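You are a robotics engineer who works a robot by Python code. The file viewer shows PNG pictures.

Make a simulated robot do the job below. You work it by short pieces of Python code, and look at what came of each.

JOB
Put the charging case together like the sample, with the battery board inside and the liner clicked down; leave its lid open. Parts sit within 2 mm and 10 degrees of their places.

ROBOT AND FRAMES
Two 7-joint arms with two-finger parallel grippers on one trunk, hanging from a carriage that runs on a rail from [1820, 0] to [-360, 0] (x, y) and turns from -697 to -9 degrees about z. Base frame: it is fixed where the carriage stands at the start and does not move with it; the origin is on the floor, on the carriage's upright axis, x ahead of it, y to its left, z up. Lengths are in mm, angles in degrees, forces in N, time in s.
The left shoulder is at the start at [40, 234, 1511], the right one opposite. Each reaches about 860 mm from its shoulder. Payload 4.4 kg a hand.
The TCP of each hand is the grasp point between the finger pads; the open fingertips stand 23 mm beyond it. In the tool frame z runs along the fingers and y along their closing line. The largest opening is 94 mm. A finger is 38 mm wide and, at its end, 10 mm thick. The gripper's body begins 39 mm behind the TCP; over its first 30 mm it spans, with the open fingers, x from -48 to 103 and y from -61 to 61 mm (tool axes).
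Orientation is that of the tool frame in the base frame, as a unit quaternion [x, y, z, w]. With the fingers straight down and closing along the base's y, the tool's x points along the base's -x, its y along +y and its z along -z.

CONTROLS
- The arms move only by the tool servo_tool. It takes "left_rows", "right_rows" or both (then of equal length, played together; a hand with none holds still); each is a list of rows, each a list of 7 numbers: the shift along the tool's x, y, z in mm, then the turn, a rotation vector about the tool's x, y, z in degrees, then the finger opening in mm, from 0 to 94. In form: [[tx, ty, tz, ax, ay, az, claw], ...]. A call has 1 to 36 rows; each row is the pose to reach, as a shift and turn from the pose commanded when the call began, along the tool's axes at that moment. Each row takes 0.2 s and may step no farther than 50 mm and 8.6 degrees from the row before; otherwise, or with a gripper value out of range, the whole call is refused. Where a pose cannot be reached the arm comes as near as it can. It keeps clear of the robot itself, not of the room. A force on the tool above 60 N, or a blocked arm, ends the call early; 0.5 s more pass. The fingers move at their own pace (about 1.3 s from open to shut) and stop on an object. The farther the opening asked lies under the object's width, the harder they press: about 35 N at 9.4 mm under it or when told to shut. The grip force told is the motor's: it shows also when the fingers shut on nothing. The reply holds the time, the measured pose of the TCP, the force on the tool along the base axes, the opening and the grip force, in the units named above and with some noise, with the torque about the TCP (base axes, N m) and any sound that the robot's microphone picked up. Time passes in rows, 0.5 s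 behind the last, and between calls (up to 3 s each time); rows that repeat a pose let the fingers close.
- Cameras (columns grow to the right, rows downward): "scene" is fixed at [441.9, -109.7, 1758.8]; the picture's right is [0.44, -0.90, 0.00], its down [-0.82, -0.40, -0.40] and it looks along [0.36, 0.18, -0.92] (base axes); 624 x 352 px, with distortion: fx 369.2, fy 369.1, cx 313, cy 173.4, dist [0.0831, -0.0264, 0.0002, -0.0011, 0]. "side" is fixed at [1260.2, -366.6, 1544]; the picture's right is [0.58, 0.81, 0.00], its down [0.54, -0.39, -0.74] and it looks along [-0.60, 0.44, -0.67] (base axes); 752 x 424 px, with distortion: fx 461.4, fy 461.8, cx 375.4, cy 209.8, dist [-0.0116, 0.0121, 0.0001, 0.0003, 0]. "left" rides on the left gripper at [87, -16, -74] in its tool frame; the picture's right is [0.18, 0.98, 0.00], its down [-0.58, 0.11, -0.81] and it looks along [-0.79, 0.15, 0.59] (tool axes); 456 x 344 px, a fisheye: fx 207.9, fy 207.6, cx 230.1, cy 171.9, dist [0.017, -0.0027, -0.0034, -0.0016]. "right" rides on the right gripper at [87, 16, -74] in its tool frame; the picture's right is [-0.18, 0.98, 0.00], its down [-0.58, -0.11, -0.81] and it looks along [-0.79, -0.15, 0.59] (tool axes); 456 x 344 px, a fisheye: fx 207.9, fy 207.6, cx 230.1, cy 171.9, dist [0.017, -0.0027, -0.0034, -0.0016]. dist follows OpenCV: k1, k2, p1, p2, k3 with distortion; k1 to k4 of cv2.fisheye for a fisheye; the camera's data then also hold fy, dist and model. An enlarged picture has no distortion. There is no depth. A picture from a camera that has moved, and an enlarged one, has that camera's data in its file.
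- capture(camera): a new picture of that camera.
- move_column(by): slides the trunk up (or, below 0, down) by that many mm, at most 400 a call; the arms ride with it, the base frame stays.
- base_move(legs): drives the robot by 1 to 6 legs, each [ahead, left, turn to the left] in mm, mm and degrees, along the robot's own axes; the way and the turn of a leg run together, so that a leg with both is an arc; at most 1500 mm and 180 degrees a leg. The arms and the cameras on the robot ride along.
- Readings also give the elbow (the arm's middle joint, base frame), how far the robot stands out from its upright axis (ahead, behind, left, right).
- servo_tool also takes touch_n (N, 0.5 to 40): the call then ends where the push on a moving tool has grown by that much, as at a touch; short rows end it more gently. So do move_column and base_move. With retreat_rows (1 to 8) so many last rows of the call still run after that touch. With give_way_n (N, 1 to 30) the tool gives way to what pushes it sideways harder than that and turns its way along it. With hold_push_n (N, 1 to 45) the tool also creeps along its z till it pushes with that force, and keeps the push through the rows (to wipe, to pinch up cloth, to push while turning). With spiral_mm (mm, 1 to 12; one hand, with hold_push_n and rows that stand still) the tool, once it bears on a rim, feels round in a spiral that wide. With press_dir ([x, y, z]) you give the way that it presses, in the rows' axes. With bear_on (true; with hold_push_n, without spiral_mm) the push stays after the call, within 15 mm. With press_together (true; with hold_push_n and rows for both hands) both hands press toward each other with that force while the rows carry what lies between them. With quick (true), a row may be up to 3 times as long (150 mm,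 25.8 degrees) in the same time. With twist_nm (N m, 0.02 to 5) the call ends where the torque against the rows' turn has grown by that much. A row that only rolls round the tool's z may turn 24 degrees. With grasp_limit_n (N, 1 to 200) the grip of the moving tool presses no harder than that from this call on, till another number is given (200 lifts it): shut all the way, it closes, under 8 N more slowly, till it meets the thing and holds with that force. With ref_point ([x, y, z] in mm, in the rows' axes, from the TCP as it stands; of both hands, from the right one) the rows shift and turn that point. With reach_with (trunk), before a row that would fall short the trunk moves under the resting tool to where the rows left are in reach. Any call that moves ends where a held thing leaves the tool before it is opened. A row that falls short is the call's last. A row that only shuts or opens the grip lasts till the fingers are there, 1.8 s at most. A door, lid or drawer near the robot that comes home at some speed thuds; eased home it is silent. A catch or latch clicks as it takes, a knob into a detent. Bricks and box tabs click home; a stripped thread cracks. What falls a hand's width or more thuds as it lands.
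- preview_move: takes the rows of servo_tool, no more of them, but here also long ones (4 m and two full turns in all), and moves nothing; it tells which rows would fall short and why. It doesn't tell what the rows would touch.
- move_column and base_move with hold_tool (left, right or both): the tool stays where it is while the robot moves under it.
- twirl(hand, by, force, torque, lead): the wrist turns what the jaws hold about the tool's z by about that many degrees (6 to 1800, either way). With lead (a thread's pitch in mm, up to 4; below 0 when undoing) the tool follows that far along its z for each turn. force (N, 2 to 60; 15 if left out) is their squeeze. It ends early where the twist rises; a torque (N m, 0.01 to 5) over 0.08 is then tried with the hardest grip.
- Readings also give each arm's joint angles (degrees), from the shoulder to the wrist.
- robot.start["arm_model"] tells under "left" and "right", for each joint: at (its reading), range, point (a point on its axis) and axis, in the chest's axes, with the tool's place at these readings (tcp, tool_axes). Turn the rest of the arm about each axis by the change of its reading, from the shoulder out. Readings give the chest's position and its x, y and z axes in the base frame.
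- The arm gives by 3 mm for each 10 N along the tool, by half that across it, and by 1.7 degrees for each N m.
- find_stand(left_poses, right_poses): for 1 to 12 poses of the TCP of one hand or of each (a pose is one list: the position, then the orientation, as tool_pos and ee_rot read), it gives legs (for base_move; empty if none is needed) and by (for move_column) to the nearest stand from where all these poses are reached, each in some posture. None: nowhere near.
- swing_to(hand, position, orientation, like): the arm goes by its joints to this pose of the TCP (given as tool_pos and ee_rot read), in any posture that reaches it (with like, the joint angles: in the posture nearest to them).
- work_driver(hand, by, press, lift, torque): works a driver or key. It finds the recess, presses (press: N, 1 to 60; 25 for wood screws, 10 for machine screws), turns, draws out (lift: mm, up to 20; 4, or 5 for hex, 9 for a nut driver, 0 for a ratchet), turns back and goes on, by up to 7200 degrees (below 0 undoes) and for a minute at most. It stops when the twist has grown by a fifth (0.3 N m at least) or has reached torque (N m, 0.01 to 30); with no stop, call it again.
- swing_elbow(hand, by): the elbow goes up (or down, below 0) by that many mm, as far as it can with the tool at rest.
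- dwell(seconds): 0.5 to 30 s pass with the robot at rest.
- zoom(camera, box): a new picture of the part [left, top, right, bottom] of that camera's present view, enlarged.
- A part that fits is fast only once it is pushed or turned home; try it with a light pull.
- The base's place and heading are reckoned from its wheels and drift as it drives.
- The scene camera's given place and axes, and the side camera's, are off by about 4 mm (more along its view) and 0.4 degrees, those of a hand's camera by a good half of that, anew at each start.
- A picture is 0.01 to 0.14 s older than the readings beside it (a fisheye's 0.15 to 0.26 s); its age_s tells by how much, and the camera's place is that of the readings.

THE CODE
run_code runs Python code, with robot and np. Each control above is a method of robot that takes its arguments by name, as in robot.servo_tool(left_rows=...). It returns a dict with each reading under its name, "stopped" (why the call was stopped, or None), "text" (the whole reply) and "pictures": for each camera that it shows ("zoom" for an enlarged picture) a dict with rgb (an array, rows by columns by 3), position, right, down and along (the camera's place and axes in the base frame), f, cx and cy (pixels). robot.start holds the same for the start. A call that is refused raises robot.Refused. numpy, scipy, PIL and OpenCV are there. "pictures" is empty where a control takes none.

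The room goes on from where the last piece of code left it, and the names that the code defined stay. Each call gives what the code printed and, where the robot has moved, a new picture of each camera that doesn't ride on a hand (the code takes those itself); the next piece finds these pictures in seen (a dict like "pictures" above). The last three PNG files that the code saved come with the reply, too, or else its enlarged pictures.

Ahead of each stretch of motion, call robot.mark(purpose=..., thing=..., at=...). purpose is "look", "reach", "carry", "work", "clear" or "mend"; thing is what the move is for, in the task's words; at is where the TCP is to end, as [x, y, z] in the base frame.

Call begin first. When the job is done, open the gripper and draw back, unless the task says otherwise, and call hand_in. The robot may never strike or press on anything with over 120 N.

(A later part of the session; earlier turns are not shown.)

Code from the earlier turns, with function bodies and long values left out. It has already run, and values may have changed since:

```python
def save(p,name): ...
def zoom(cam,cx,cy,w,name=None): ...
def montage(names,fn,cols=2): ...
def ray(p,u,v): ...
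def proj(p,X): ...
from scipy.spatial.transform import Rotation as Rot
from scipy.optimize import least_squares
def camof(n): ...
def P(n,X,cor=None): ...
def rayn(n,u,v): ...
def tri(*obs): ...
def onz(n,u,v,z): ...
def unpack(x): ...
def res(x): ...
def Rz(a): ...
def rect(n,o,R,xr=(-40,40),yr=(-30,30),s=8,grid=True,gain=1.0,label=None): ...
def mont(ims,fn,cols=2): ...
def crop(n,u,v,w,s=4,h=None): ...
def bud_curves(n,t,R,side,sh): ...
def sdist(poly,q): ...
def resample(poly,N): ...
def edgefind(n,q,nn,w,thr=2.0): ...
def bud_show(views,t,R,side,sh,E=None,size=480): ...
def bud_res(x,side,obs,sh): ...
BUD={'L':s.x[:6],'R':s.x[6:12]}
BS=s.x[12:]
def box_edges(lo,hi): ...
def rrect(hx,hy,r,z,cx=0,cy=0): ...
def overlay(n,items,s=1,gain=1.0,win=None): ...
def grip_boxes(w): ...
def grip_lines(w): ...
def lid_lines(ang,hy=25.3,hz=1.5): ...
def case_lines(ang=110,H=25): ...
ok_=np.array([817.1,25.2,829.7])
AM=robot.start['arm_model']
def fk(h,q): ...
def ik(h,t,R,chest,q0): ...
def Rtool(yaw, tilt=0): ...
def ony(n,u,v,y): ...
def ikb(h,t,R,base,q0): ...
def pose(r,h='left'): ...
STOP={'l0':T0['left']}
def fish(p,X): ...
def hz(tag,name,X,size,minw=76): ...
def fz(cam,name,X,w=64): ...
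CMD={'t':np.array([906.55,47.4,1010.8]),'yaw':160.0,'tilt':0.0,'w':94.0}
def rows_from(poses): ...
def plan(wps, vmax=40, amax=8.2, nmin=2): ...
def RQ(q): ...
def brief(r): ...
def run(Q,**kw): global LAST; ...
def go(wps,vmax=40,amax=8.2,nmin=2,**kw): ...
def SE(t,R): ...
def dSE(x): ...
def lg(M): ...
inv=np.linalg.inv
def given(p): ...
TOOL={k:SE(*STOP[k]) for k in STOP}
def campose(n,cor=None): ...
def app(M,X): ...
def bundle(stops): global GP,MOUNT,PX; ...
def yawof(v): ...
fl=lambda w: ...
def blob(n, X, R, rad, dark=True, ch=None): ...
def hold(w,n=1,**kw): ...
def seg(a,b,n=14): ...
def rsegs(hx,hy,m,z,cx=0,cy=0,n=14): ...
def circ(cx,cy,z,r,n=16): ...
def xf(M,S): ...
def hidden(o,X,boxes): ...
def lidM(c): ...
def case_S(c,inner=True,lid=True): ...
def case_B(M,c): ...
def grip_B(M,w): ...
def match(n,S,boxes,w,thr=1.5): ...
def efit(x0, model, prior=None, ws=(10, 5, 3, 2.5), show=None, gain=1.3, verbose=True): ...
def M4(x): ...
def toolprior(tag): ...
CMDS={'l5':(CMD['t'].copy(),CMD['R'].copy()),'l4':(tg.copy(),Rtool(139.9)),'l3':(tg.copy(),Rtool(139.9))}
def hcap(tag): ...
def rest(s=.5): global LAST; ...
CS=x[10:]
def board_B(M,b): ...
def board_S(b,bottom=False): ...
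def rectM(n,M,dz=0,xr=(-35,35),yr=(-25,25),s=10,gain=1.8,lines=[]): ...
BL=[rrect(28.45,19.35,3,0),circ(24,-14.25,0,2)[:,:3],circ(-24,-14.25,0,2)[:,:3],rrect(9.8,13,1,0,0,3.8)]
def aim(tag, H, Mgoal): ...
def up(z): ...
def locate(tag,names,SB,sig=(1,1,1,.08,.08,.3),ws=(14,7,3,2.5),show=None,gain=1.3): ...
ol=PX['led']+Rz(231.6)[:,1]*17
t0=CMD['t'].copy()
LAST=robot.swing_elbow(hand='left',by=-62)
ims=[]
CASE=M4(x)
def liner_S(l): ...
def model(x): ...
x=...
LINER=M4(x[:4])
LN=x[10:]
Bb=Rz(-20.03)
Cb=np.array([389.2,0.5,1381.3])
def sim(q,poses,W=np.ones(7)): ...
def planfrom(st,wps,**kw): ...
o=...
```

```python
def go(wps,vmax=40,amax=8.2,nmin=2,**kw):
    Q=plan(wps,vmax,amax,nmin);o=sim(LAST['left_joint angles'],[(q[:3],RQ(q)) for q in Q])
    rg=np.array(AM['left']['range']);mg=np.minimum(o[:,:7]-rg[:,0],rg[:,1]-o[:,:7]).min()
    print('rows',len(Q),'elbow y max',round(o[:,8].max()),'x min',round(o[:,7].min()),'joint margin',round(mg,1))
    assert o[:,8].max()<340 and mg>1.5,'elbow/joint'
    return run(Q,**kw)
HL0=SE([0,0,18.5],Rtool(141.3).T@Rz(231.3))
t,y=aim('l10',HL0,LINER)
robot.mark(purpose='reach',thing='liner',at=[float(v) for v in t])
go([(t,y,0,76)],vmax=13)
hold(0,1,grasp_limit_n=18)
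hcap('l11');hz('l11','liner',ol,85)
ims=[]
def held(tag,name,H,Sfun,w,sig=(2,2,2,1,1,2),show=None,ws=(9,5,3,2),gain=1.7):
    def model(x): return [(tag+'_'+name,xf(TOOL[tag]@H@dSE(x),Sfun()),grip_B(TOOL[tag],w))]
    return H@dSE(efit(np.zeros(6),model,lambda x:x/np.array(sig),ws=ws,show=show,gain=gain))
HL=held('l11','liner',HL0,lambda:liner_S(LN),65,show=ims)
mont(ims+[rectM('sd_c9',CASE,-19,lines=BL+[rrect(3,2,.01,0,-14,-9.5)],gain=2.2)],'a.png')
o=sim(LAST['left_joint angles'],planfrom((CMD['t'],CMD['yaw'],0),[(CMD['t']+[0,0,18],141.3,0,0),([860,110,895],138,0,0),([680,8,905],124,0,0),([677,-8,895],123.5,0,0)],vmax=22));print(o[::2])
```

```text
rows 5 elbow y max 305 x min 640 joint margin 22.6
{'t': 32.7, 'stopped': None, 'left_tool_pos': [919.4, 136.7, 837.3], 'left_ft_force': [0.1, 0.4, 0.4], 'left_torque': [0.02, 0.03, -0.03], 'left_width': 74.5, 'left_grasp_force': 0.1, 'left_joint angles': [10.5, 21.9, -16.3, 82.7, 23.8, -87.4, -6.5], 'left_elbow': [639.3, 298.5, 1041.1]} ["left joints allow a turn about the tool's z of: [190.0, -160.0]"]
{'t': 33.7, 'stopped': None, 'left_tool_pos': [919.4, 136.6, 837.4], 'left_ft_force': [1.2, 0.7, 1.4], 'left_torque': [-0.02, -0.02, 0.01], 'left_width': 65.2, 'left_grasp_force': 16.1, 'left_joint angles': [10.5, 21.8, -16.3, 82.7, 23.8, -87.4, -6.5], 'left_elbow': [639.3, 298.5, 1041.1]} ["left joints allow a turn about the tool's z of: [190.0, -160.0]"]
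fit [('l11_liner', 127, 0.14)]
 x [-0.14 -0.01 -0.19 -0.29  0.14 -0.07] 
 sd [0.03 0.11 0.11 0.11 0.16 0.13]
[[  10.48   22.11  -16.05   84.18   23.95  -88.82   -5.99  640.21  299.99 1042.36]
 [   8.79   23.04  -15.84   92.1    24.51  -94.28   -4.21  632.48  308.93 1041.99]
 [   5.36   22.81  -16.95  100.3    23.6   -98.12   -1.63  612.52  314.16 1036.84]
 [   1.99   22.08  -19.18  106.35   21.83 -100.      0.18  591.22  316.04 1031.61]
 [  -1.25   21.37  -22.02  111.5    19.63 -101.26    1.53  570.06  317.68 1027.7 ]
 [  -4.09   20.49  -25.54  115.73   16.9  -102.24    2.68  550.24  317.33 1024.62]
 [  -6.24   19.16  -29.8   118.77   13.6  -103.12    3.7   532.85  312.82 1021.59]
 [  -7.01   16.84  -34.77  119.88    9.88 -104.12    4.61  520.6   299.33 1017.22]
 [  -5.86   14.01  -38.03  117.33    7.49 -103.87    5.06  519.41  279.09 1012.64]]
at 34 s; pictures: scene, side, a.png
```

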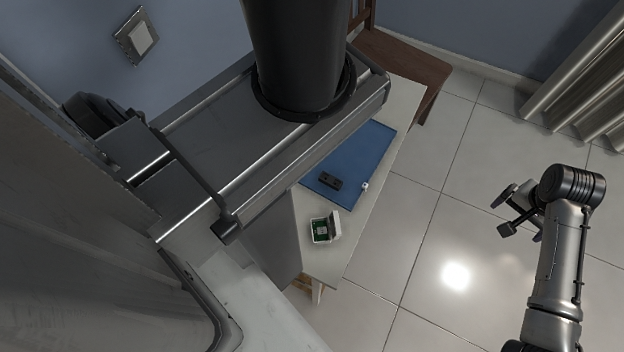

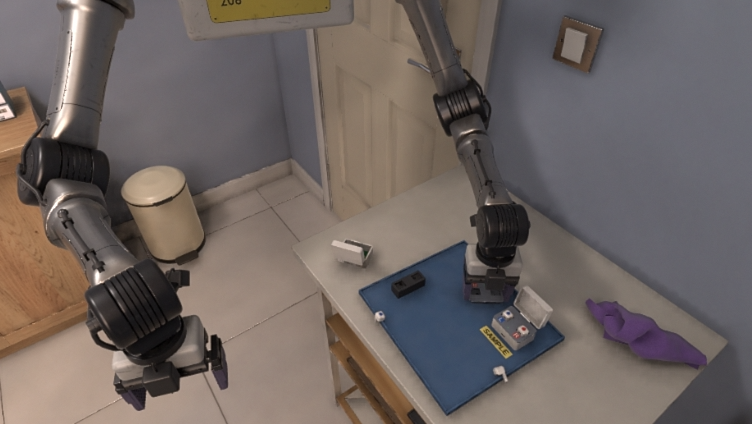

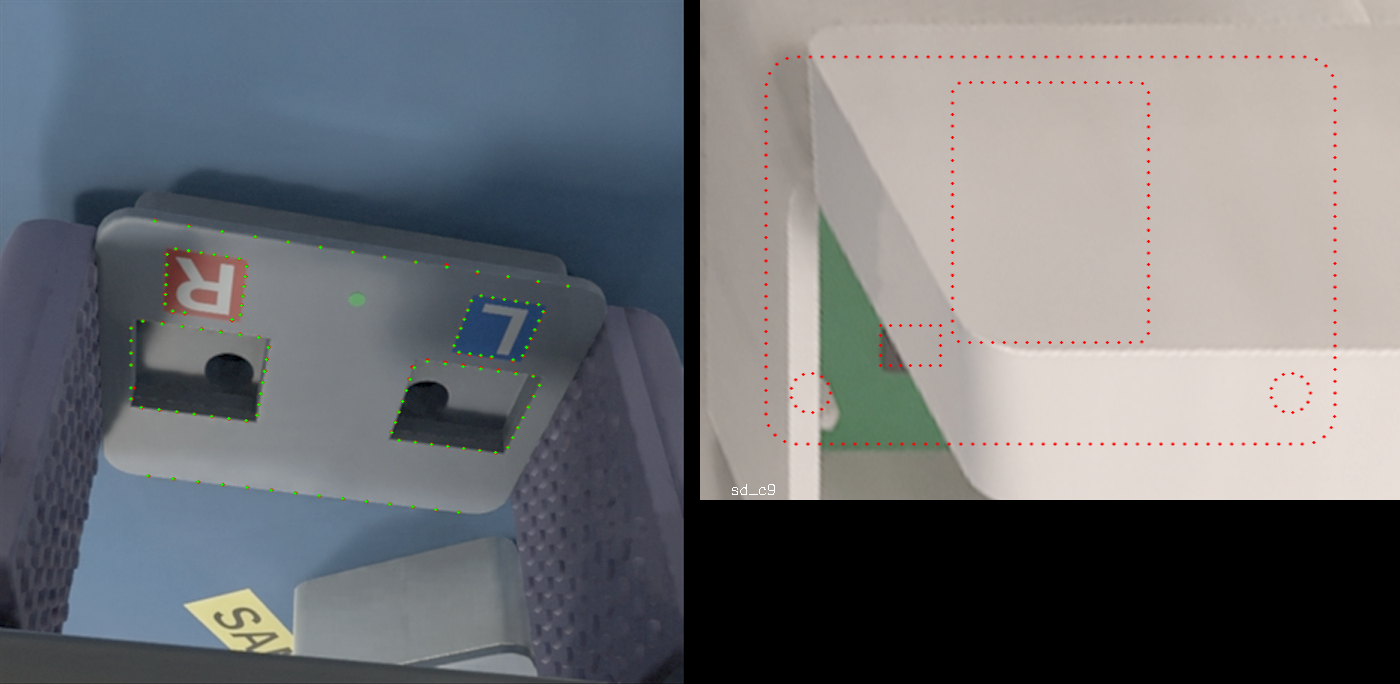

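```python
def elb(wps,st=None,q=None,**kw):
    o=sim(LAST['left_joint angles'] if q is None else q,planfrom(st or (CMD['t'],CMD['yaw'],CMD['tilt']),wps,**kw))
    print('n',len(o),'ymax',o[:,8].max().round(),'handle',np.linalg.norm(o[:,7:]-[457,397,1021],axis=1).min().round(),'end',o[-1].round());return o
t,y=aim('l11',HL,CASE@up(20));t0=CMD['t'].copy();print(t,y)
fr=-CASE[:3,1]
wp=[(t0+[0,0,18],141.3,0,0),([860,85,885],136,0,0),([720,32,888],125,0,0),(t+fr*10+[0,0,18],y,0,0),(t,y,0,0)]
o=elb(wp,vmax=24)
# clearance of fingers/liner to the lid along the path
def boxpts(lo,hi,n=5): return np.stack(np.meshgrid(*[np.linspace(a,b,n) for a,b in zip(lo,hi)]),-1).reshape(-1,3)
def boxd(X,M,lo,hi):
    a=app(inv(M),X);return np.linalg.norm(np.maximum(np.maximum(np.array(lo)-a,a-np.array(hi)),0),axis=1).min()
def hand_pts(w): return np.concatenate([boxpts(*b,7) for b in grip_boxes(w+1.5)[:6]+[((-27,-47,-62),(27,47,-39)),((-30,-47,-98),(30,47,-62)),((-48,-18,-90),(-27,18,-41)),((75,-36,-102),(115,2,-58))]])
hp=np.r_[hand_pts(65),boxpts((-24,-33,18),(24,33,30))]
print([round(min(boxd(app(SE(a,b),hp),*B) for B in case_B(CASE,CS))) for a,b in planfrom((t0,141.3,0),wp,vmax=12)])
```

```text
[679.46 -10.75 861.52] 123.66902281640813
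n 17 ymax 304.0 handle 123.0 end [  -6.   13.  -39.  110.    6.  -98.    4.  517.  273. 1011.]
[196, 197, 194, 186, 176, 166, 156, 145, 134, 123, 113, 102, 92, 81, 71, 60, 49, 40, 31, 24, 22, 18, 19, 20, 21, 21, 20, 15, 9, 5, 2]
at 34 s; pictures: none, as the robot has not moved
```

```python
robot.mark(purpose='carry',thing='liner',at=[float(t[0]),float(t[1]),847])
go(wp,vmax=24);rest()
hcap('l12');hz('l12','liner',app(CASE,[0,-5,10]),90);hz('l12','lid',app(CASE,[0,28,30]),90);hz('l12','front',app(CASE,[0,-22,0]),76)
ims=[]
HL=held('l12','liner',HL0,lambda:liner_S(LN),65,sig=(2,2,2,.2,.2,2),show=ims)
def liner_B(M): return [(M,[-34,-25,-2.5],[34,25,.5]),(M,[-30.5,-21.5,-12],[30.5,21.5,0])]
def rimS(c): return np.r_[rsegs(c[0],c[1],1.5,0,n=24),rsegs(c[2],c[3],6,0,n=24),case_S(c,inner=False)[:56]]
locate('l12',['liner','lid','front'],lambda:(xf(CASE,rimS(CS)),case_B(CASE,CS)+grip_B(TOOL['l12'],65)+liner_B(TOOL['l12']@HL)),show=ims,ws=(8,5,3,2))
print(lg(inv(CASE)@TOOL['l12']@HL));mont(ims,'a.png')
```

```text
rows 17 elbow y max 304 x min 513 joint margin 14.0
{'t': 37.5, 'stopped': None, 'left_tool_pos': [678.4, -10.9, 861.6], 'left_ft_force': [0.7, 0.4, 0.3], 'left_torque': [-0.01, 0.0, -0.02], 'left_width': 65.2, 'left_grasp_force': 16.3, 'left_joint angles': [-5.7, 13.3, -38.8, 110.3, 7.0, -97.4, 4.8], 'left_elbow': [519.8, 274.3, 1010.8]} ["left joints allow a turn about the tool's z of: [260.0, -80.0]"]
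rest 38.0 [678.6, -11.0, 861.9] [-0.2, -0.1, -0.4] [-0.03, -0.01, -0.02] 65.2
fit [('l12_liner', 127, 0.25)]
 x [-0.09 -0.08 -0.16 -0.3   0.15 -0.15] 
 sd [0.03 0.11 0.11 0.11 0.14 0.12]
fit [('l12_liner', 76, 0.0), ('l12_lid', 24, 0.01), ('l12_front', 60, 0.0)]
 x [ 0.25 -0.28  0.17  0.01 -0.    0.01] 
 sd [0.06 0.03 0.09 0.04 0.04 0.04]
actual-cmd [-0.76 -0.35  0.31] [ 0.19 -0.07  0.  ]
[ 0.41  0.57 19.63 -0.23 -0.04  0.04]
at 38 s; pictures: scene, side, a.png
```

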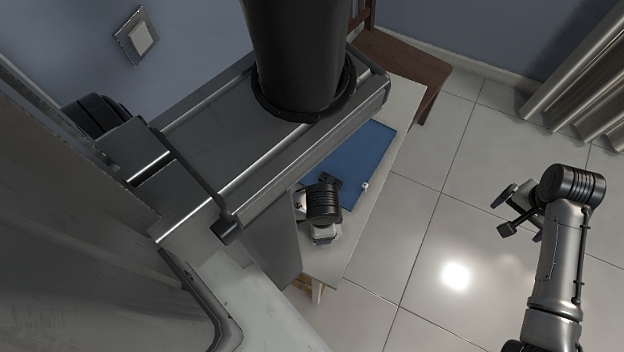

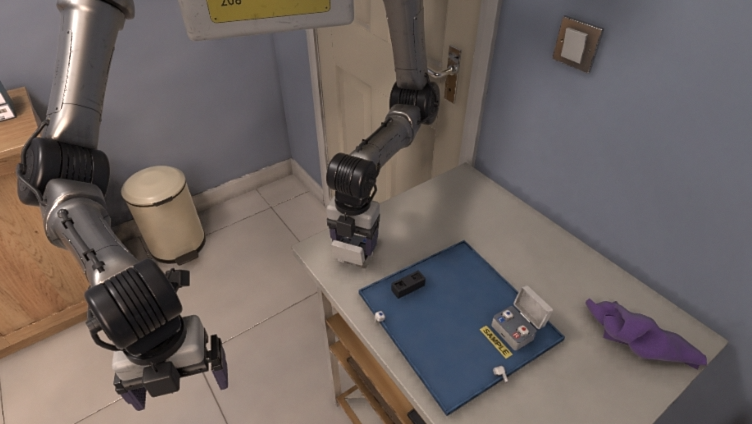

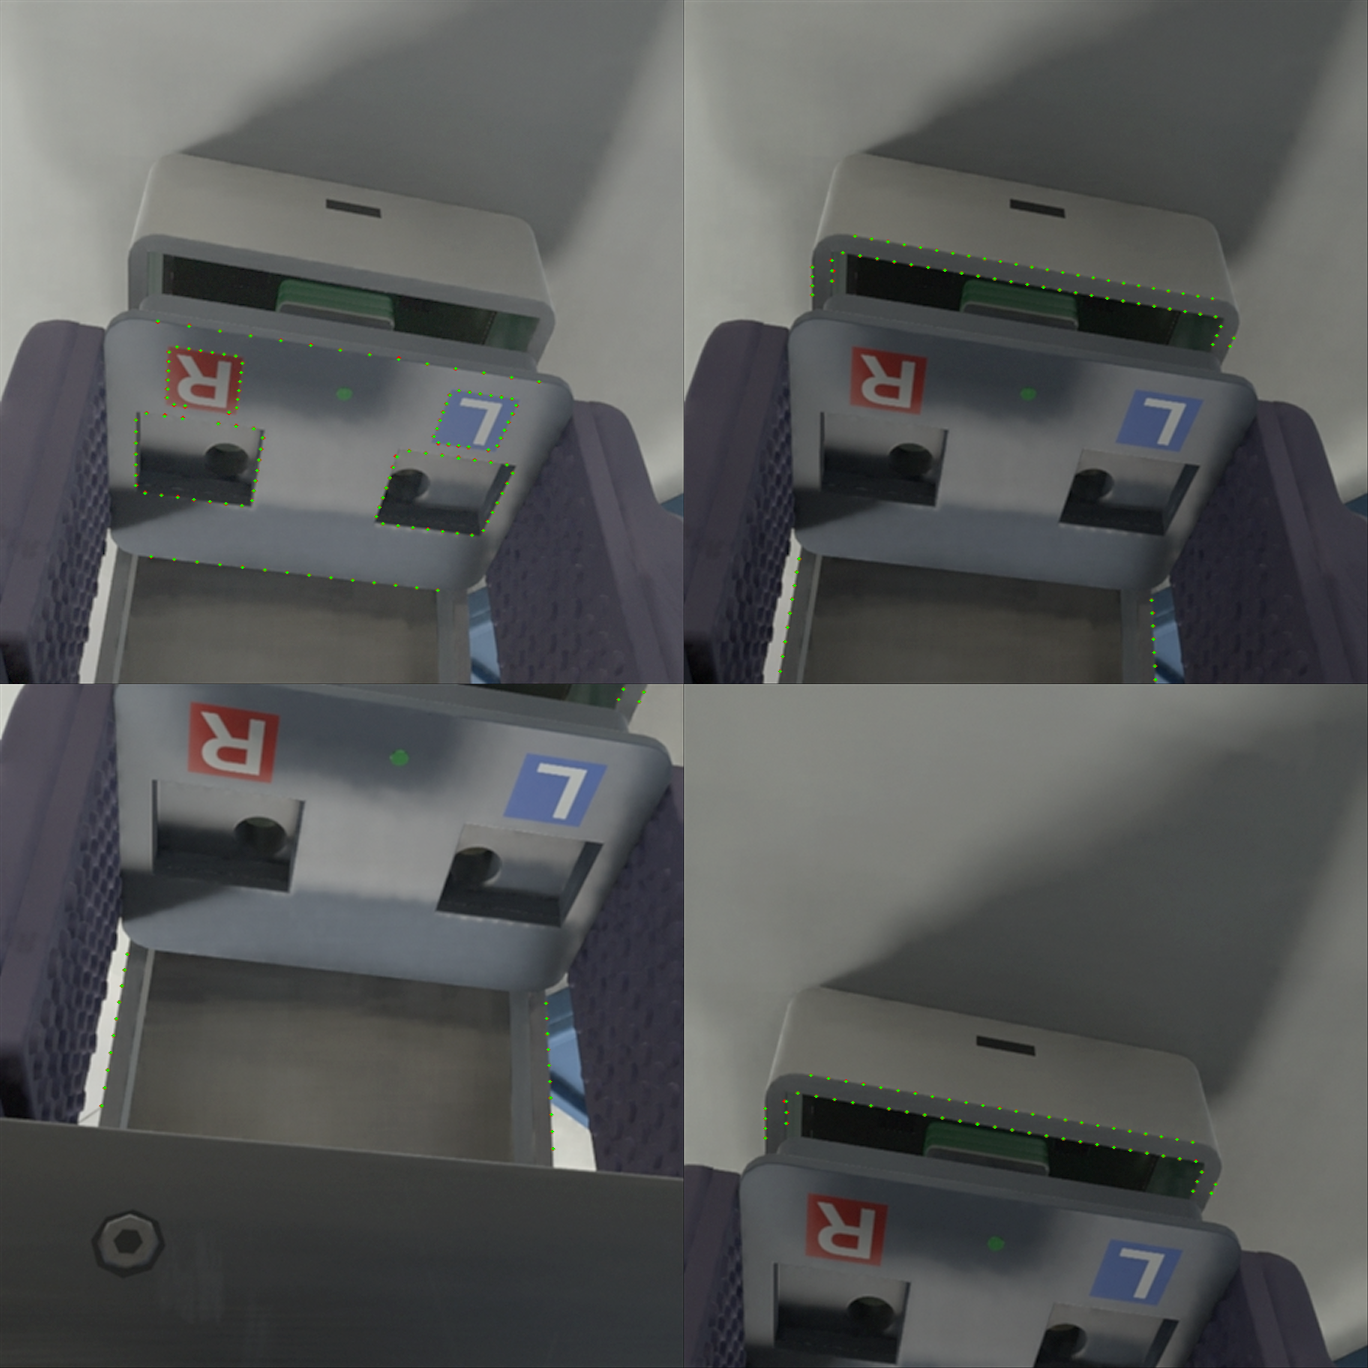

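```python
t1,y=aim('l12',HL,CASE@up(15));t2,_=aim('l12',HL,CASE@up(5.1))
r=go([(t1,y,0,0),(t2,y,0,0)],vmax=2.6,touch_n=5);rest();print(t2)
if r['stopped']: CMD['t'][2]=LAST['left_tool_pos'][2]-.3
hcap('l13');hz('l13','liner',app(CASE,[0,-5,3]),90);hz('l13','lid',app(CASE,[0,28,20]),90)
ims=[]
HL=held('l13','liner',HL0,lambda:liner_S(LN),65,sig=(2,2,2,1,1,2),show=ims)
def rimS(c): return np.r_[rsegs(c[0],c[1],1.5,0,n=24),rsegs(c[2],c[3],6,0,n=24),seg([-26,-c[3],-25],[26,-c[3],-25]),case_S(c,inner=False)[:56]]
locate('l13',['liner','lid'],lambda:(xf(CASE,rimS(CS)),case_B(CASE,CS)+grip_B(TOOL['l13'],65)+liner_B(TOOL['l13']@HL)),show=ims,ws=(8,5,3,2))
print(lg(inv(CASE)@TOOL['l13']@HL));mont(ims,'a.png')
```

```text
rows 8 elbow y max 275 x min 518 joint margin 17.7
{'t': 39.9, 'stopped': None, 'left_tool_pos': [679.6, -10.7, 848.3], 'left_ft_force': [1.0, 0.3, -0.3], 'left_torque': [-0.03, -0.01, 0.01], 'left_width': 65.2, 'left_grasp_force': 16.1, 'left_joint angles': [-5.8, 13.3, -38.8, 108.0, 6.9, -94.9, 4.6], 'left_elbow': [519.1, 275.3, 1012.6]} ["left joints allow a turn about the tool's z of: [260.0, -80.0]"]
rest 40.4 [679.7, -10.8, 848.4] [0.1, -0.2, -0.3] [0.04, 0.03, -0.02] 65.2
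[679.49 -10.05 846.99]
fit [('l13_liner', 126, 0.31)]
 x [-0.09  0.02 -0.2  -0.02  0.36  0.  ] 
 sd [0.04 0.12 0.13 0.14 0.19 0.16]
fit [('l13_liner', 51, 0.33), ('l13_lid', 13, 0.29)]
 x [ 0.44 -0.63 -0.38  0.01  0.07  0.01] 
 sd [0.11 0.08 0.18 0.04 0.06 0.1 ]
actual-cmd [-0.64 -0.18  1.01] [ 0.2   0.04 -0.01]
[-0.18 -0.02  5.75 -0.06  0.16  0.16]
at 40 s; pictures: scene, side, a.png
```

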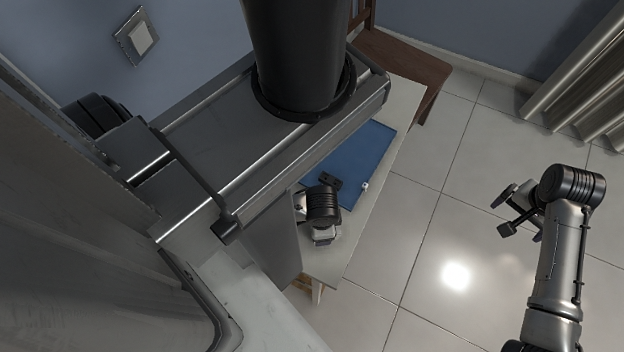

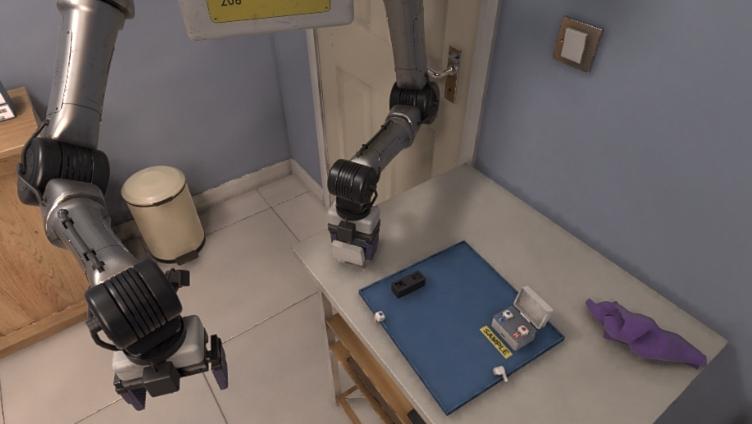

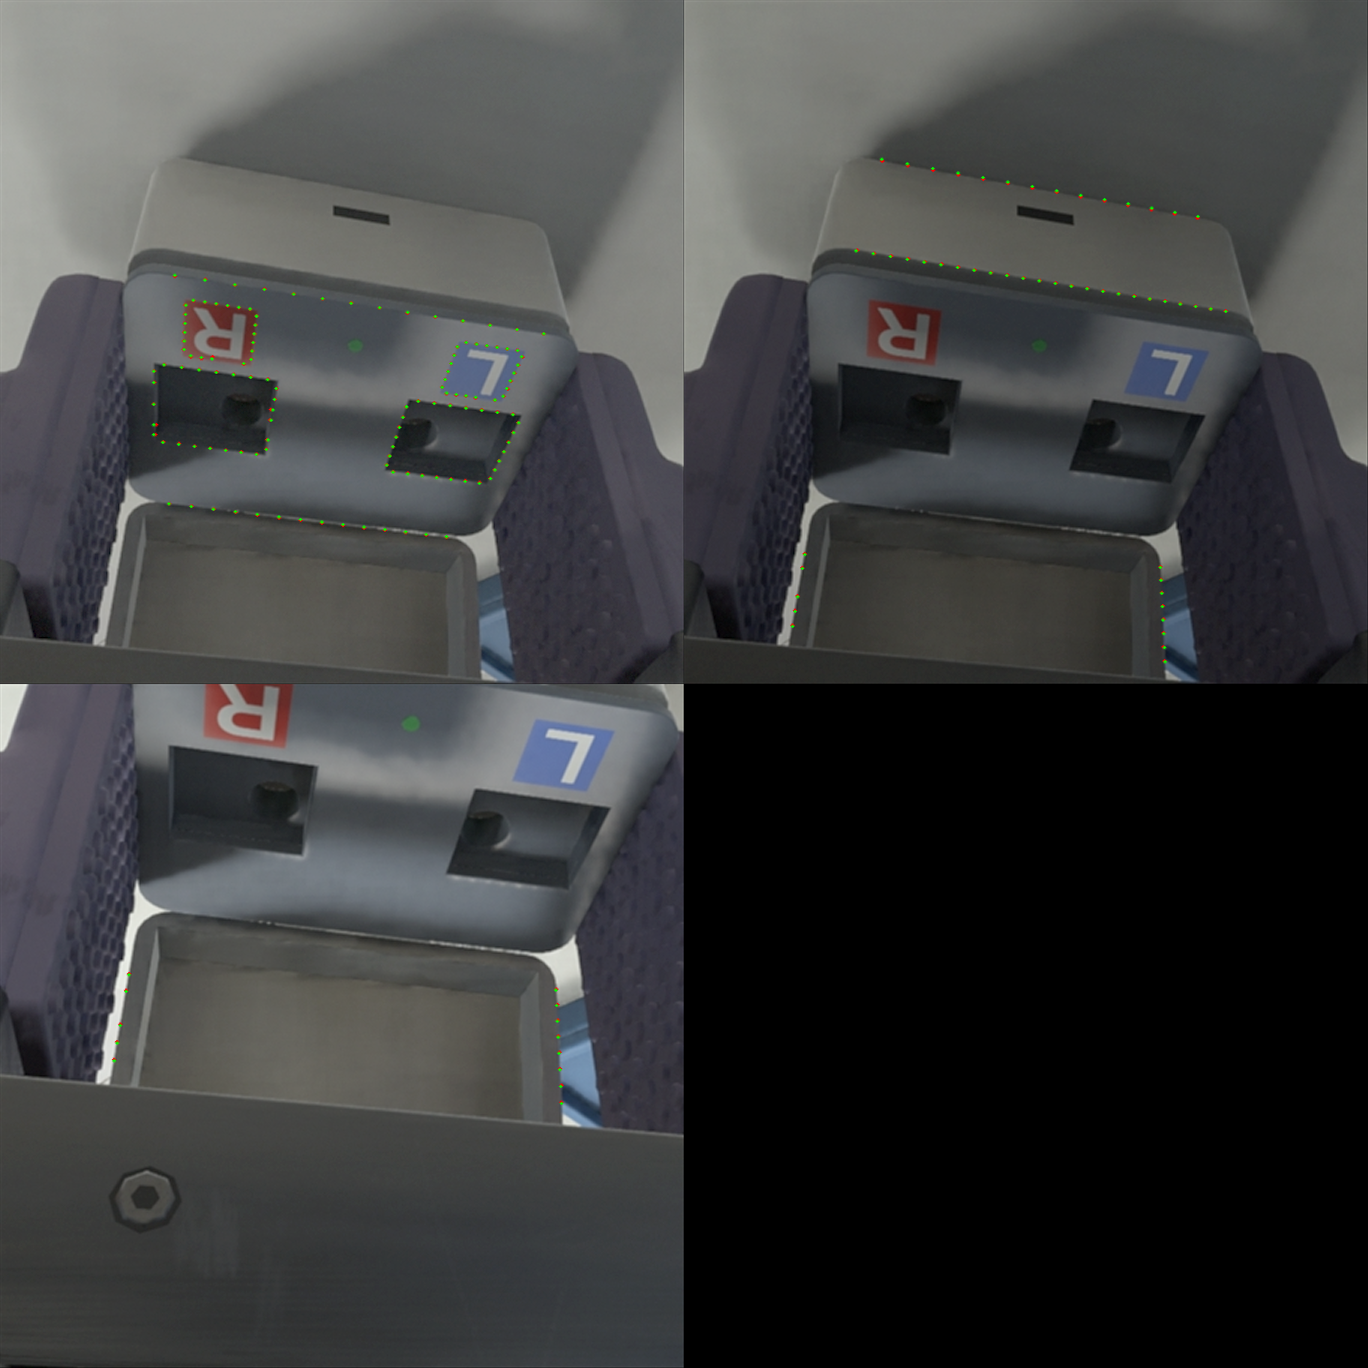

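```python
robot.mark(purpose='clear',thing='liner',at=[float(v) for v in CMD['t']+[0,0,10]])
hold(71)
t0=CMD['t'].copy();y=CMD['yaw']
robot.mark(purpose='reach',thing='liner top, to press it down',at=[float(v) for v in t0+[0,0,10]])
run(np.array([[*(t0+[0,0,dz]),y,0,w,0] for dz,w in [(4,71),(8,71),(10,71),(10,28)]]))
hcap('l14');hz('l14','liner',app(CASE,[0,-5,3]),90)
ims=[]
Tp=toolprior('l14')
def model(x):
    TOOL['l14']=Tp@dSE(x[:6]);M=CASE@dSE(x[6:]);G=grip_B(TOOL['l14'],28)
    return [('l14_liner',xf(CASE,rimS(CS)),case_B(CASE,CS)+G+liner_B(M)),('l14_liner',xf(M,liner_S(LN)),G)]
x=efit(np.r_[np.zeros(8),3,0,0,0],model,lambda x:np.tile((x-np.r_[np.zeros(8),3,0,0,0])/[1,1,1,.08,.08,.2,.3,.3,5,2,2,.5],3),ws=(12,8,5,3,2),show=ims,gain=1.7)
mont(ims,'a.png')
```

```text
{'t': 41.2, 'stopped': None, 'left_tool_pos': [679.7, -10.8, 848.3], 'left_ft_force': [-0.4, -0.4, -0.2], 'left_torque': [0.03, 0.01, 0.0], 'left_width': 70.8, 'left_grasp_force': 0.0, 'left_joint angles': [-5.8, 13.3, -39.0, 108.0, 6.6, -94.9, 4.7], 'left_elbow': [519.1, 275.3, 1012.6]} ["left joints allow a turn about the tool's z of: [260.0, -80.0]"]
{'t': 44.2, 'stopped': None, 'left_tool_pos': [680.3, -10.3, 857.0], 'left_ft_force': [0.8, -0.2, 0.6], 'left_torque': [0.02, 0.03, 0.01], 'left_width': 28.1, 'left_grasp_force': 0.0, 'left_joint angles': [-5.8, 13.4, -38.9, 109.7, 6.7, -96.6, 4.8], 'left_elbow': [519.1, 275.3, 1012.6]} ["left joints allow a turn about the tool's z of: [260.0, -80.0]"]
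fit [('l14_liner', 21, 0.26), ('l14_liner', 74, 0.25)]
 x [ 0.51 -1.58 -0.08  0.    0.01  0.04 -0.08 -1.77  3.45  1.91  0.52  0.02] 
 sd [0.13 0.19 0.2  0.05 0.05 0.09 0.18 0.16 0.24 0.18 0.29 0.17]
at 44 s; pictures: scene, side, a.png
```

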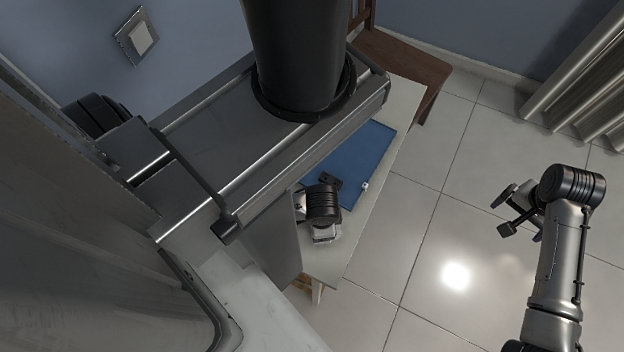

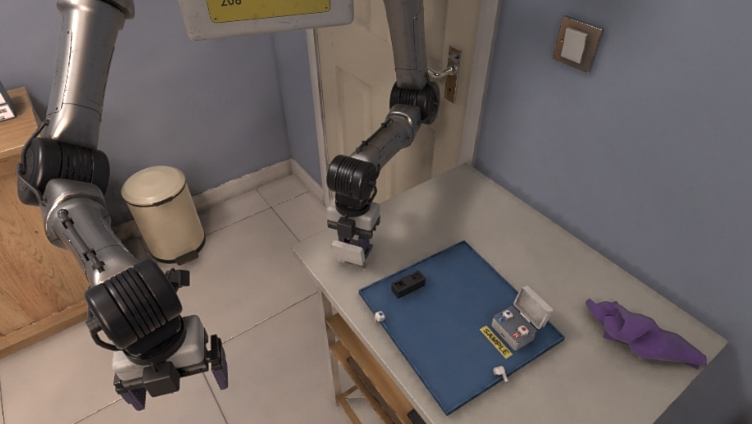

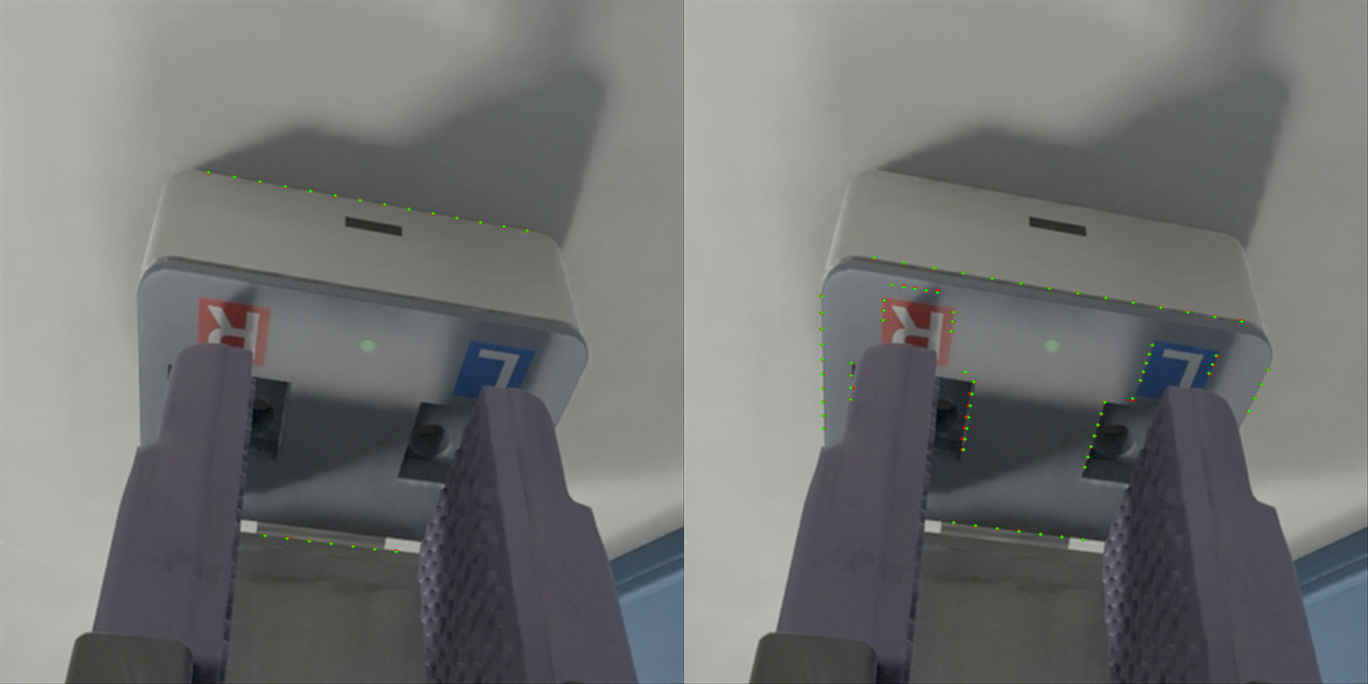

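```python
t0=CMD['t'].copy()
robot.mark(purpose='work',thing='liner, click it down',at=[float(t0[0]),float(t0[1]),848])
r=go([(t0+[0,0,-18],y,0,28)],vmax=1.8,touch_n=30)
print(r['text'])
rest()
CMD['t'][2]=LAST['left_tool_pos'][2] if r['stopped'] else CMD['t'][2]
hcap('l15');TOOL['l15']=SE(*STOP['l15']);hz('l15','liner',app(CASE,[0,-5,3]),90)
mont([overlay('l15_liner',[],s=2,gain=1.7)],'a.png',1)
```

```text
rows 13 elbow y max 274 x min 518 joint margin 18.4
{'t': 47.0, 'stopped': None, 'left_tool_pos': [680.1, -9.7, 848.6], 'left_ft_force': [-3.6, 3.3, 28.9], 'left_torque': [0.17, 0.14, 0.01], 'left_width': 28.1, 'left_grasp_force': 0.0, 'left_joint angles': [-5.7, 13.2, -39.0, 108.1, 6.7, -95.1, 4.7], 'left_elbow': [516.7, 273.7, 1011.1]} ["left joints allow a turn about the tool's z of: [260.0, -80.0]", 'heard: snap']
t: 47.0
left_tool_pos: [680.1, -9.7, 848.6]
left_ee_rot: [0.472, 0.882, -0.001, 0.001]
left_ft_force: [-3.6, 3.3, 28.9]
left_torque: [0.17, 0.14, 0.01]
left_width: 28.1
left_grasp_force: 0.0
left_joint angles: [-5.7, 13.2, -39.0, 108.1, 6.7, -95.1, 4.7]
left_elbow: [516.7, 273.7, 1011.1]
right_tool_pos: [861.5, -401.8, 980.6]
right_ee_rot: [0.173, 0.985, -0.001, 0.001]
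right_ft_force: [0.3, 0.1, 0.0]
right_torque: [0.02, 0.0, 0.0]
right_width: 93.8
right_grasp_force: 0.0
right_joint angles: [39.5, 21.6, -38.3, 75.6, 38.5, -97.8, 28.1]
right_elbow: [537.2, -432.5, 1121.8]
left joints allow a turn about the tool's z of: [260.0, -80.0]
trunk travel left (down, up): [-518.0, 252.0]
robot x, y, heading: [390.9, -0.6, -20.0]
stands out: [634.0, 94.0, 374.0, 436.0]
chest position: [389.8, 1.3, 1382.6]
chest axes: [[0.9395, -0.3425, 0.0], [0.3425, 0.9395, 0.0006], [-0.0002, -0.0006, 1.0]]
heard: snap
rest 47.5 [680.3, -9.9, 848.6] [-3.7, 3.6, 28.7] [0.15, 0.11, -0.02] 28.1
at 48 s; pictures: scene, side, a.png
```

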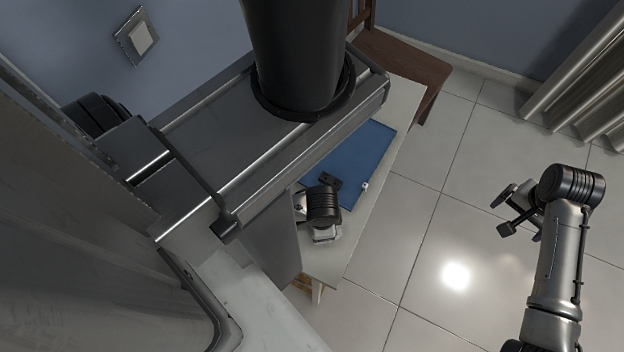

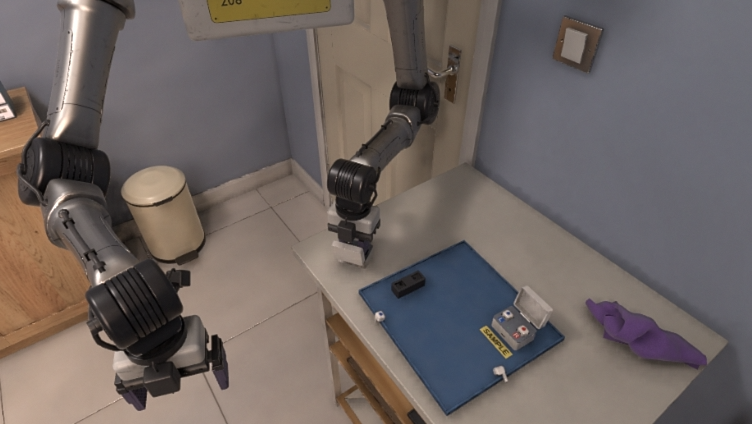

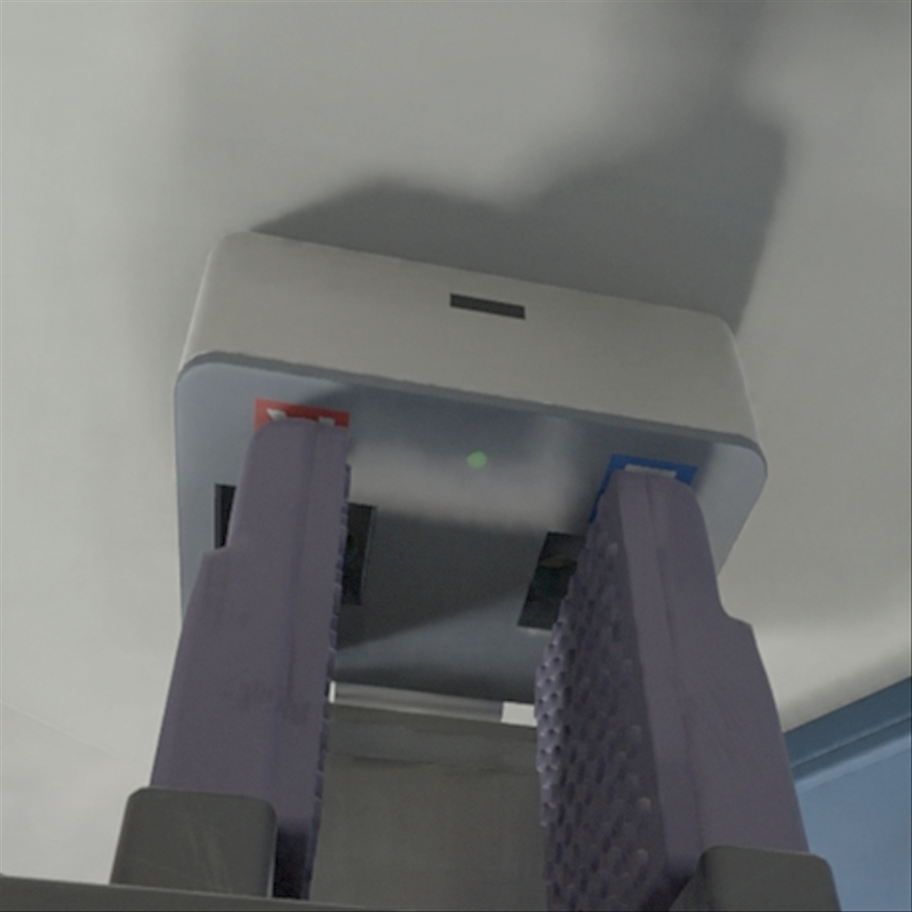

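```python
def bud_cv(n,M,side,sh): return bud_curves(n,M[:3,3],M[:3,:3],side,sh)
def bud_match(n,M,side,sh,w,boxes=[],zmin=None):
    cs=bud_cv(n,M,side,sh);out=[];o,Rc_=campose(n)
    for k,cu in enumerate(cs):
        if cu is None: out.append([]);continue
        q,nn=resample(cu,[60,44,24][k]);e,ok=edgefind(n,q,nn,w,2.0)
        if k==0: ok&=sdist(cs[1],q)>4
        if k==1: ok&=sdist(cs[0],q)>4
        if k==2: ok&=sdist(cs[0],q)<-4
        if boxes or zmin is not None:
            D=np.array([rayn(n,*a)[1] for a in q])
            if k==0: C=app(M,boxpts(-(sh[:3]-sh[3]),sh[:3]-sh[3],5))
            elif k==1: C=app(M,np.array([[sh[4]*(1 if side=='L' else -1),sh[5],z] for z in np.linspace(sh[7],-6,15)]))
            else: C=app(M,circ(0,0,sh[2],sh[8])[:,:3])
            s=D@(C-o).T;j=(np.linalg.norm(C-o,axis=1)[None]**2-s**2).argmin(1);X=o+D*s[np.arange(len(D)),j][:,None]
            if boxes: ok&=~hidden(o,X,boxes)
            if zmin is not None: ok&=X[:,2]>zmin
        out.append(e[ok])
    return out
def bud_r(M,side,obs,sh):
    r=[np.zeros(0)]
    for n,ob_ in obs.items():
        for cu,q in zip(bud_cv(n,M,side,sh),ob_):
            if len(q): r.append(sdist(cu,np.array(q,float))/.8 if cu is not None else np.ones(len(q)))
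    return np.concatenate(r)
BM={s:SE(BUD[s][:3]+[-.2,0,-.5],Rot.from_rotvec(BUD[s][3:]).as_matrix()) for s in 'LR'}
VW={'L':['sd_budL','sc_budL','l1_budL'],'R':['sd_budR','sc_budR','l1_budR']}
for w in (4,3,2):
    ob_={s:{n:bud_match(n,BM[s],s,BS,w) for n in VW[s]} for s in 'LR'}
    s=least_squares(lambda x:np.r_[bud_r(BM['L']@dSE(x[:6]),'L',ob_['L'],x[12:]),bud_r(BM['R']@dSE(x[6:12]),'R',ob_['R'],x[12:]),(x[12:]-BS)],np.r_[np.zeros(12),BS],loss='soft_l1',max_nfev=12)
    BM={'L':BM['L']@dSE(s.x[:6]),'R':BM['R']@dSE(s.x[6:12])};BS=s.x[12:]
print(BS,np.abs(s.fun).mean(),np.sqrt(np.diag(np.linalg.pinv(s.jac.T@s.jac))))
ims=[]
for sd_ in 'LR': print(BM[sd_]);ims+=bud_show(VW[sd_],BM[sd_][:3,3],BM[sd_][:3,:3],sd_,BS,size=420)
mont(ims,'a.png',3)
def ytr(R,near=None):
    a=Rot.from_matrix(R).as_euler('ZYX',degrees=True);near=CMD['yaw'] if near is None else near
    return near+(a[0]-near+180)%360-180,a[1],a[2]%360-180
def W(M,w,near=None):
    y,t,r=ytr(M[:3,:3],near);return (M[:3,3].copy(),y,t,w,r)
GL=SE([0,0,21.5],Rtool(-90))   # tool in bud frame
TL=BM['L']@GL;print(W(TL,28))
t0=CMD['t'].copy()
wp=[(t0+[0,0,22],CMD['yaw'],0,28),(t0+[0,4,58],122,0,28),([745,-20,912],105,5,28),W(TL@up(-26),28)]
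Q=plan(wp,vmax=24);o=sim(LAST['left_joint angles'],[(q[:3],RQ(q)) for q in Q]);print(len(Q),o[:,8].max(),o[-1])
print([round(boxd(app(SE(q[:3],RQ(q)),hand_pts(28)),*case_B(CASE,CS)[0])) for q in plan(wp,vmax=12)])
```

```text
[  8.77   7.73   6.52   4.62   4.57   3.49   2.99 -20.4    3.61] 0.3532985109868445 [0.02 0.02 0.03 0.25 0.19 0.45 0.02 0.03 0.02 0.25 0.2  0.56 0.03 0.04 0.02 0.08 0.06 0.09 0.02 0.05 0.02]
[[ -0.99  -0.13   0.09 845.16]
 [  0.15  -0.97   0.2  -65.92]
 [  0.06   0.21   0.98 818.81]
 [  0.     0.     0.     1.  ]]
[[  -0.32    0.41   -0.85 1052.37]
 [  -0.95   -0.14    0.29   34.57]
 [  -0.      0.9     0.43  816.03]
 [   0.      0.      0.      1.  ]]
(array([847.05, -61.6 , 839.79]), np.float64(82.2887674043402), np.float64(12.200985081133513), 28, np.float64(3.459240050362098))
13 278.7552020135346 [  19.18   16.38  -39.4    86.01   35.21  -84.46  -42.44  670.81  239.44 1044.56]
[7, 8, 10, 13, 16, 17, 11, 12, 14, 15, 15, 15, 17, 22, 29, 38, 48, 58, 66, 74, 78, 81, 83]
at 48 s; pictures: a.png
```

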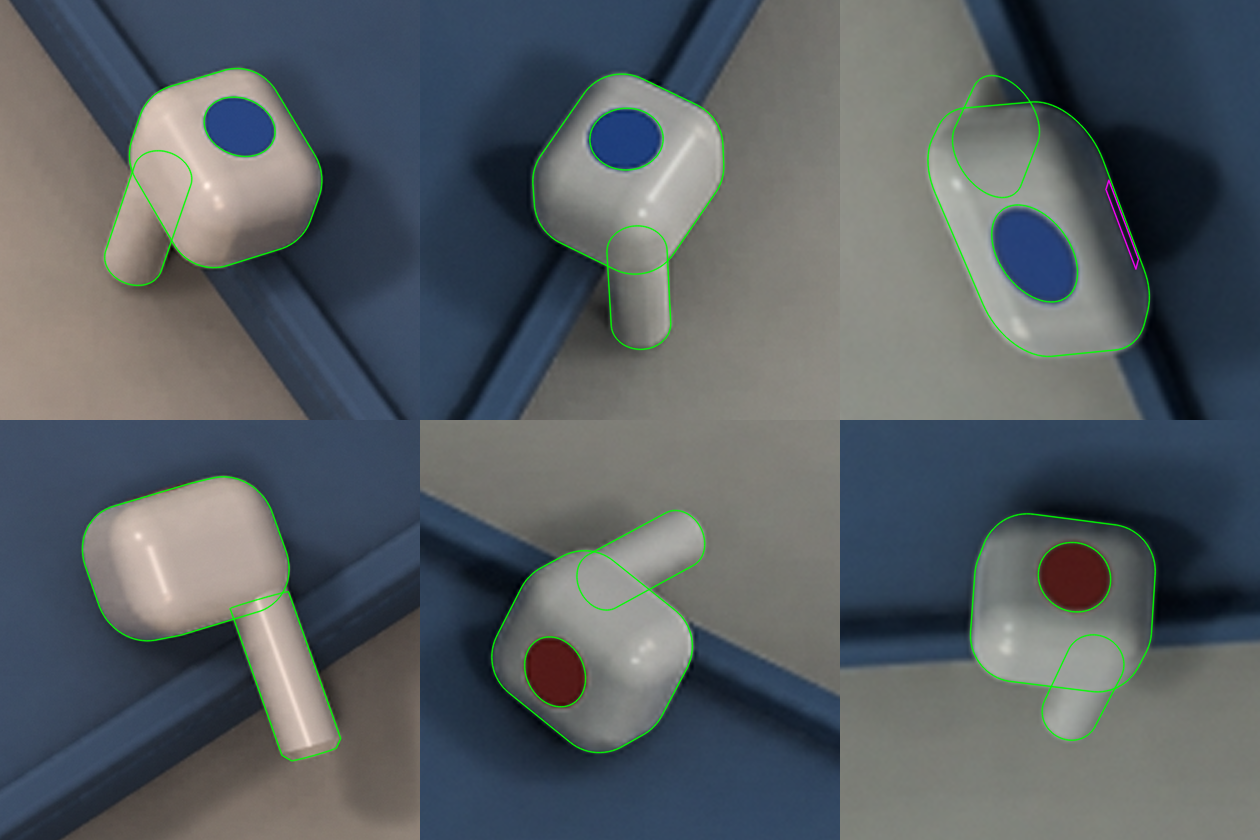

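```python
wp=[(t0+[0,0,22],CMD['yaw'],0,28),(t0+[0,4,60],122,0,28),([745,-20,918],105,5,28),W(TL@up(-22),28)]
robot.mark(purpose='reach',thing='left earbud',at=[float(v) for v in TL[:3,3]])
go(wp,vmax=22);rest()
hcap('l16');hz('l16','bud',BM['L'][:3,3],40);hz('l16','blk',ok_,60)
def locate_bud(tag,name,M,side,w,zmin=None,sig=(1,1,1,.08,.08,.1)):
    Tp=toolprior(tag);x=np.zeros(6);n=tag+'_'+name
    for ww in (12,8,5,3,2):
        TOOL[tag]=Tp@dSE(x);ob_={n:bud_match(n,M,side,BS,ww,grip_B(TOOL[tag],w),zmin)}
        def f(x):
            TOOL[tag]=Tp@dSE(x);return np.r_[bud_r(M,side,ob_,BS),np.tile(x/np.array(sig),6)]
        s=least_squares(f,x,loss='soft_l1',max_nfev=12);x=s.x
    f(x);print('x',x,'res',np.median(np.abs(s.fun)),'actual-cmd',TOOL[tag][:3,3]-CMDS[tag][0])
locate_bud('l16','bud',BM['L'],'L',28)
print(lg(inv(TL)@TOOL['l16']))
fz('scene','sc_c16',CASE[:3,3],54);fz('side','sd_c16',CASE[:3,3],70)
ims=bud_show(['l16_bud'],BM['L'][:3,3],BM['L'][:3,:3],'L',BS)
def model(x):
    M=M4(x[:4]);L=M@dSE(x[4:]);S=np.r_[xf(M,case_S(CS,inner=False)),xf(L,liner_S(LN)),xf(M,rsegs(CS[2],CS[3],6,-24.6))];return [(n,S,case_B(M,CS)[:1]+[(M,[-32.5,-23.3,-24.3],[32.5,23.3,0])]) for n in ['sd_c16','sc_c16']]
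x=efit(np.r_[CASE[:3,3],213.5,0,0,1.6,0,0,0],model,lambda x:(x[4:]-[0,0,1.6,0,0,0])/[.3,.3,2,1,1,.5],ws=(9,5,3,2),show=ims)
CASE=M4(x[:4]);LIN=CASE@dSE(x[4:]);mont(ims,'a.png')
```

```text
rows 14 elbow y max 278 x min 518 joint margin 10.5
{'t': 50.8, 'stopped': None, 'left_tool_pos': [848.3, -57.7, 861.8], 'left_ft_force': [-0.9, -0.4, 0.4], 'left_torque': [-0.03, -0.04, 0.0], 'left_width': 28.1, 'left_grasp_force': 0.2, 'left_joint angles': [19.0, 15.8, -39.2, 85.2, 34.7, -84.3, -43.0], 'left_elbow': [668.4, 233.8, 1040.7]} ["left joints allow a turn about the tool's z of: [150.0, -140.0]"]
rest 51.3 [848.4, -57.6, 862.0] [-1.1, 0.3, -0.9] [0.0, -0.01, -0.03] 28.1
x [-0.06 -0.6   0.2   0.01  0.    0.01] res 0.3300859716067503 actual-cmd [-0.48 -0.45  0.72]
[ -0.65  -0.45 -22.57   0.06   0.01   0.06]
fit [('sd_c16', 199, 0.28), ('sc_c16', 249, 0.46)]
 x [679.01 -10.51 823.46 213.42   0.18   0.03   2.01   0.23   0.2    0.16] 
 sd [0.04 0.02 0.04 0.04 0.04 0.03 0.07 0.2  0.09 0.07]
at 51 s; pictures: scene, side, a.png
```

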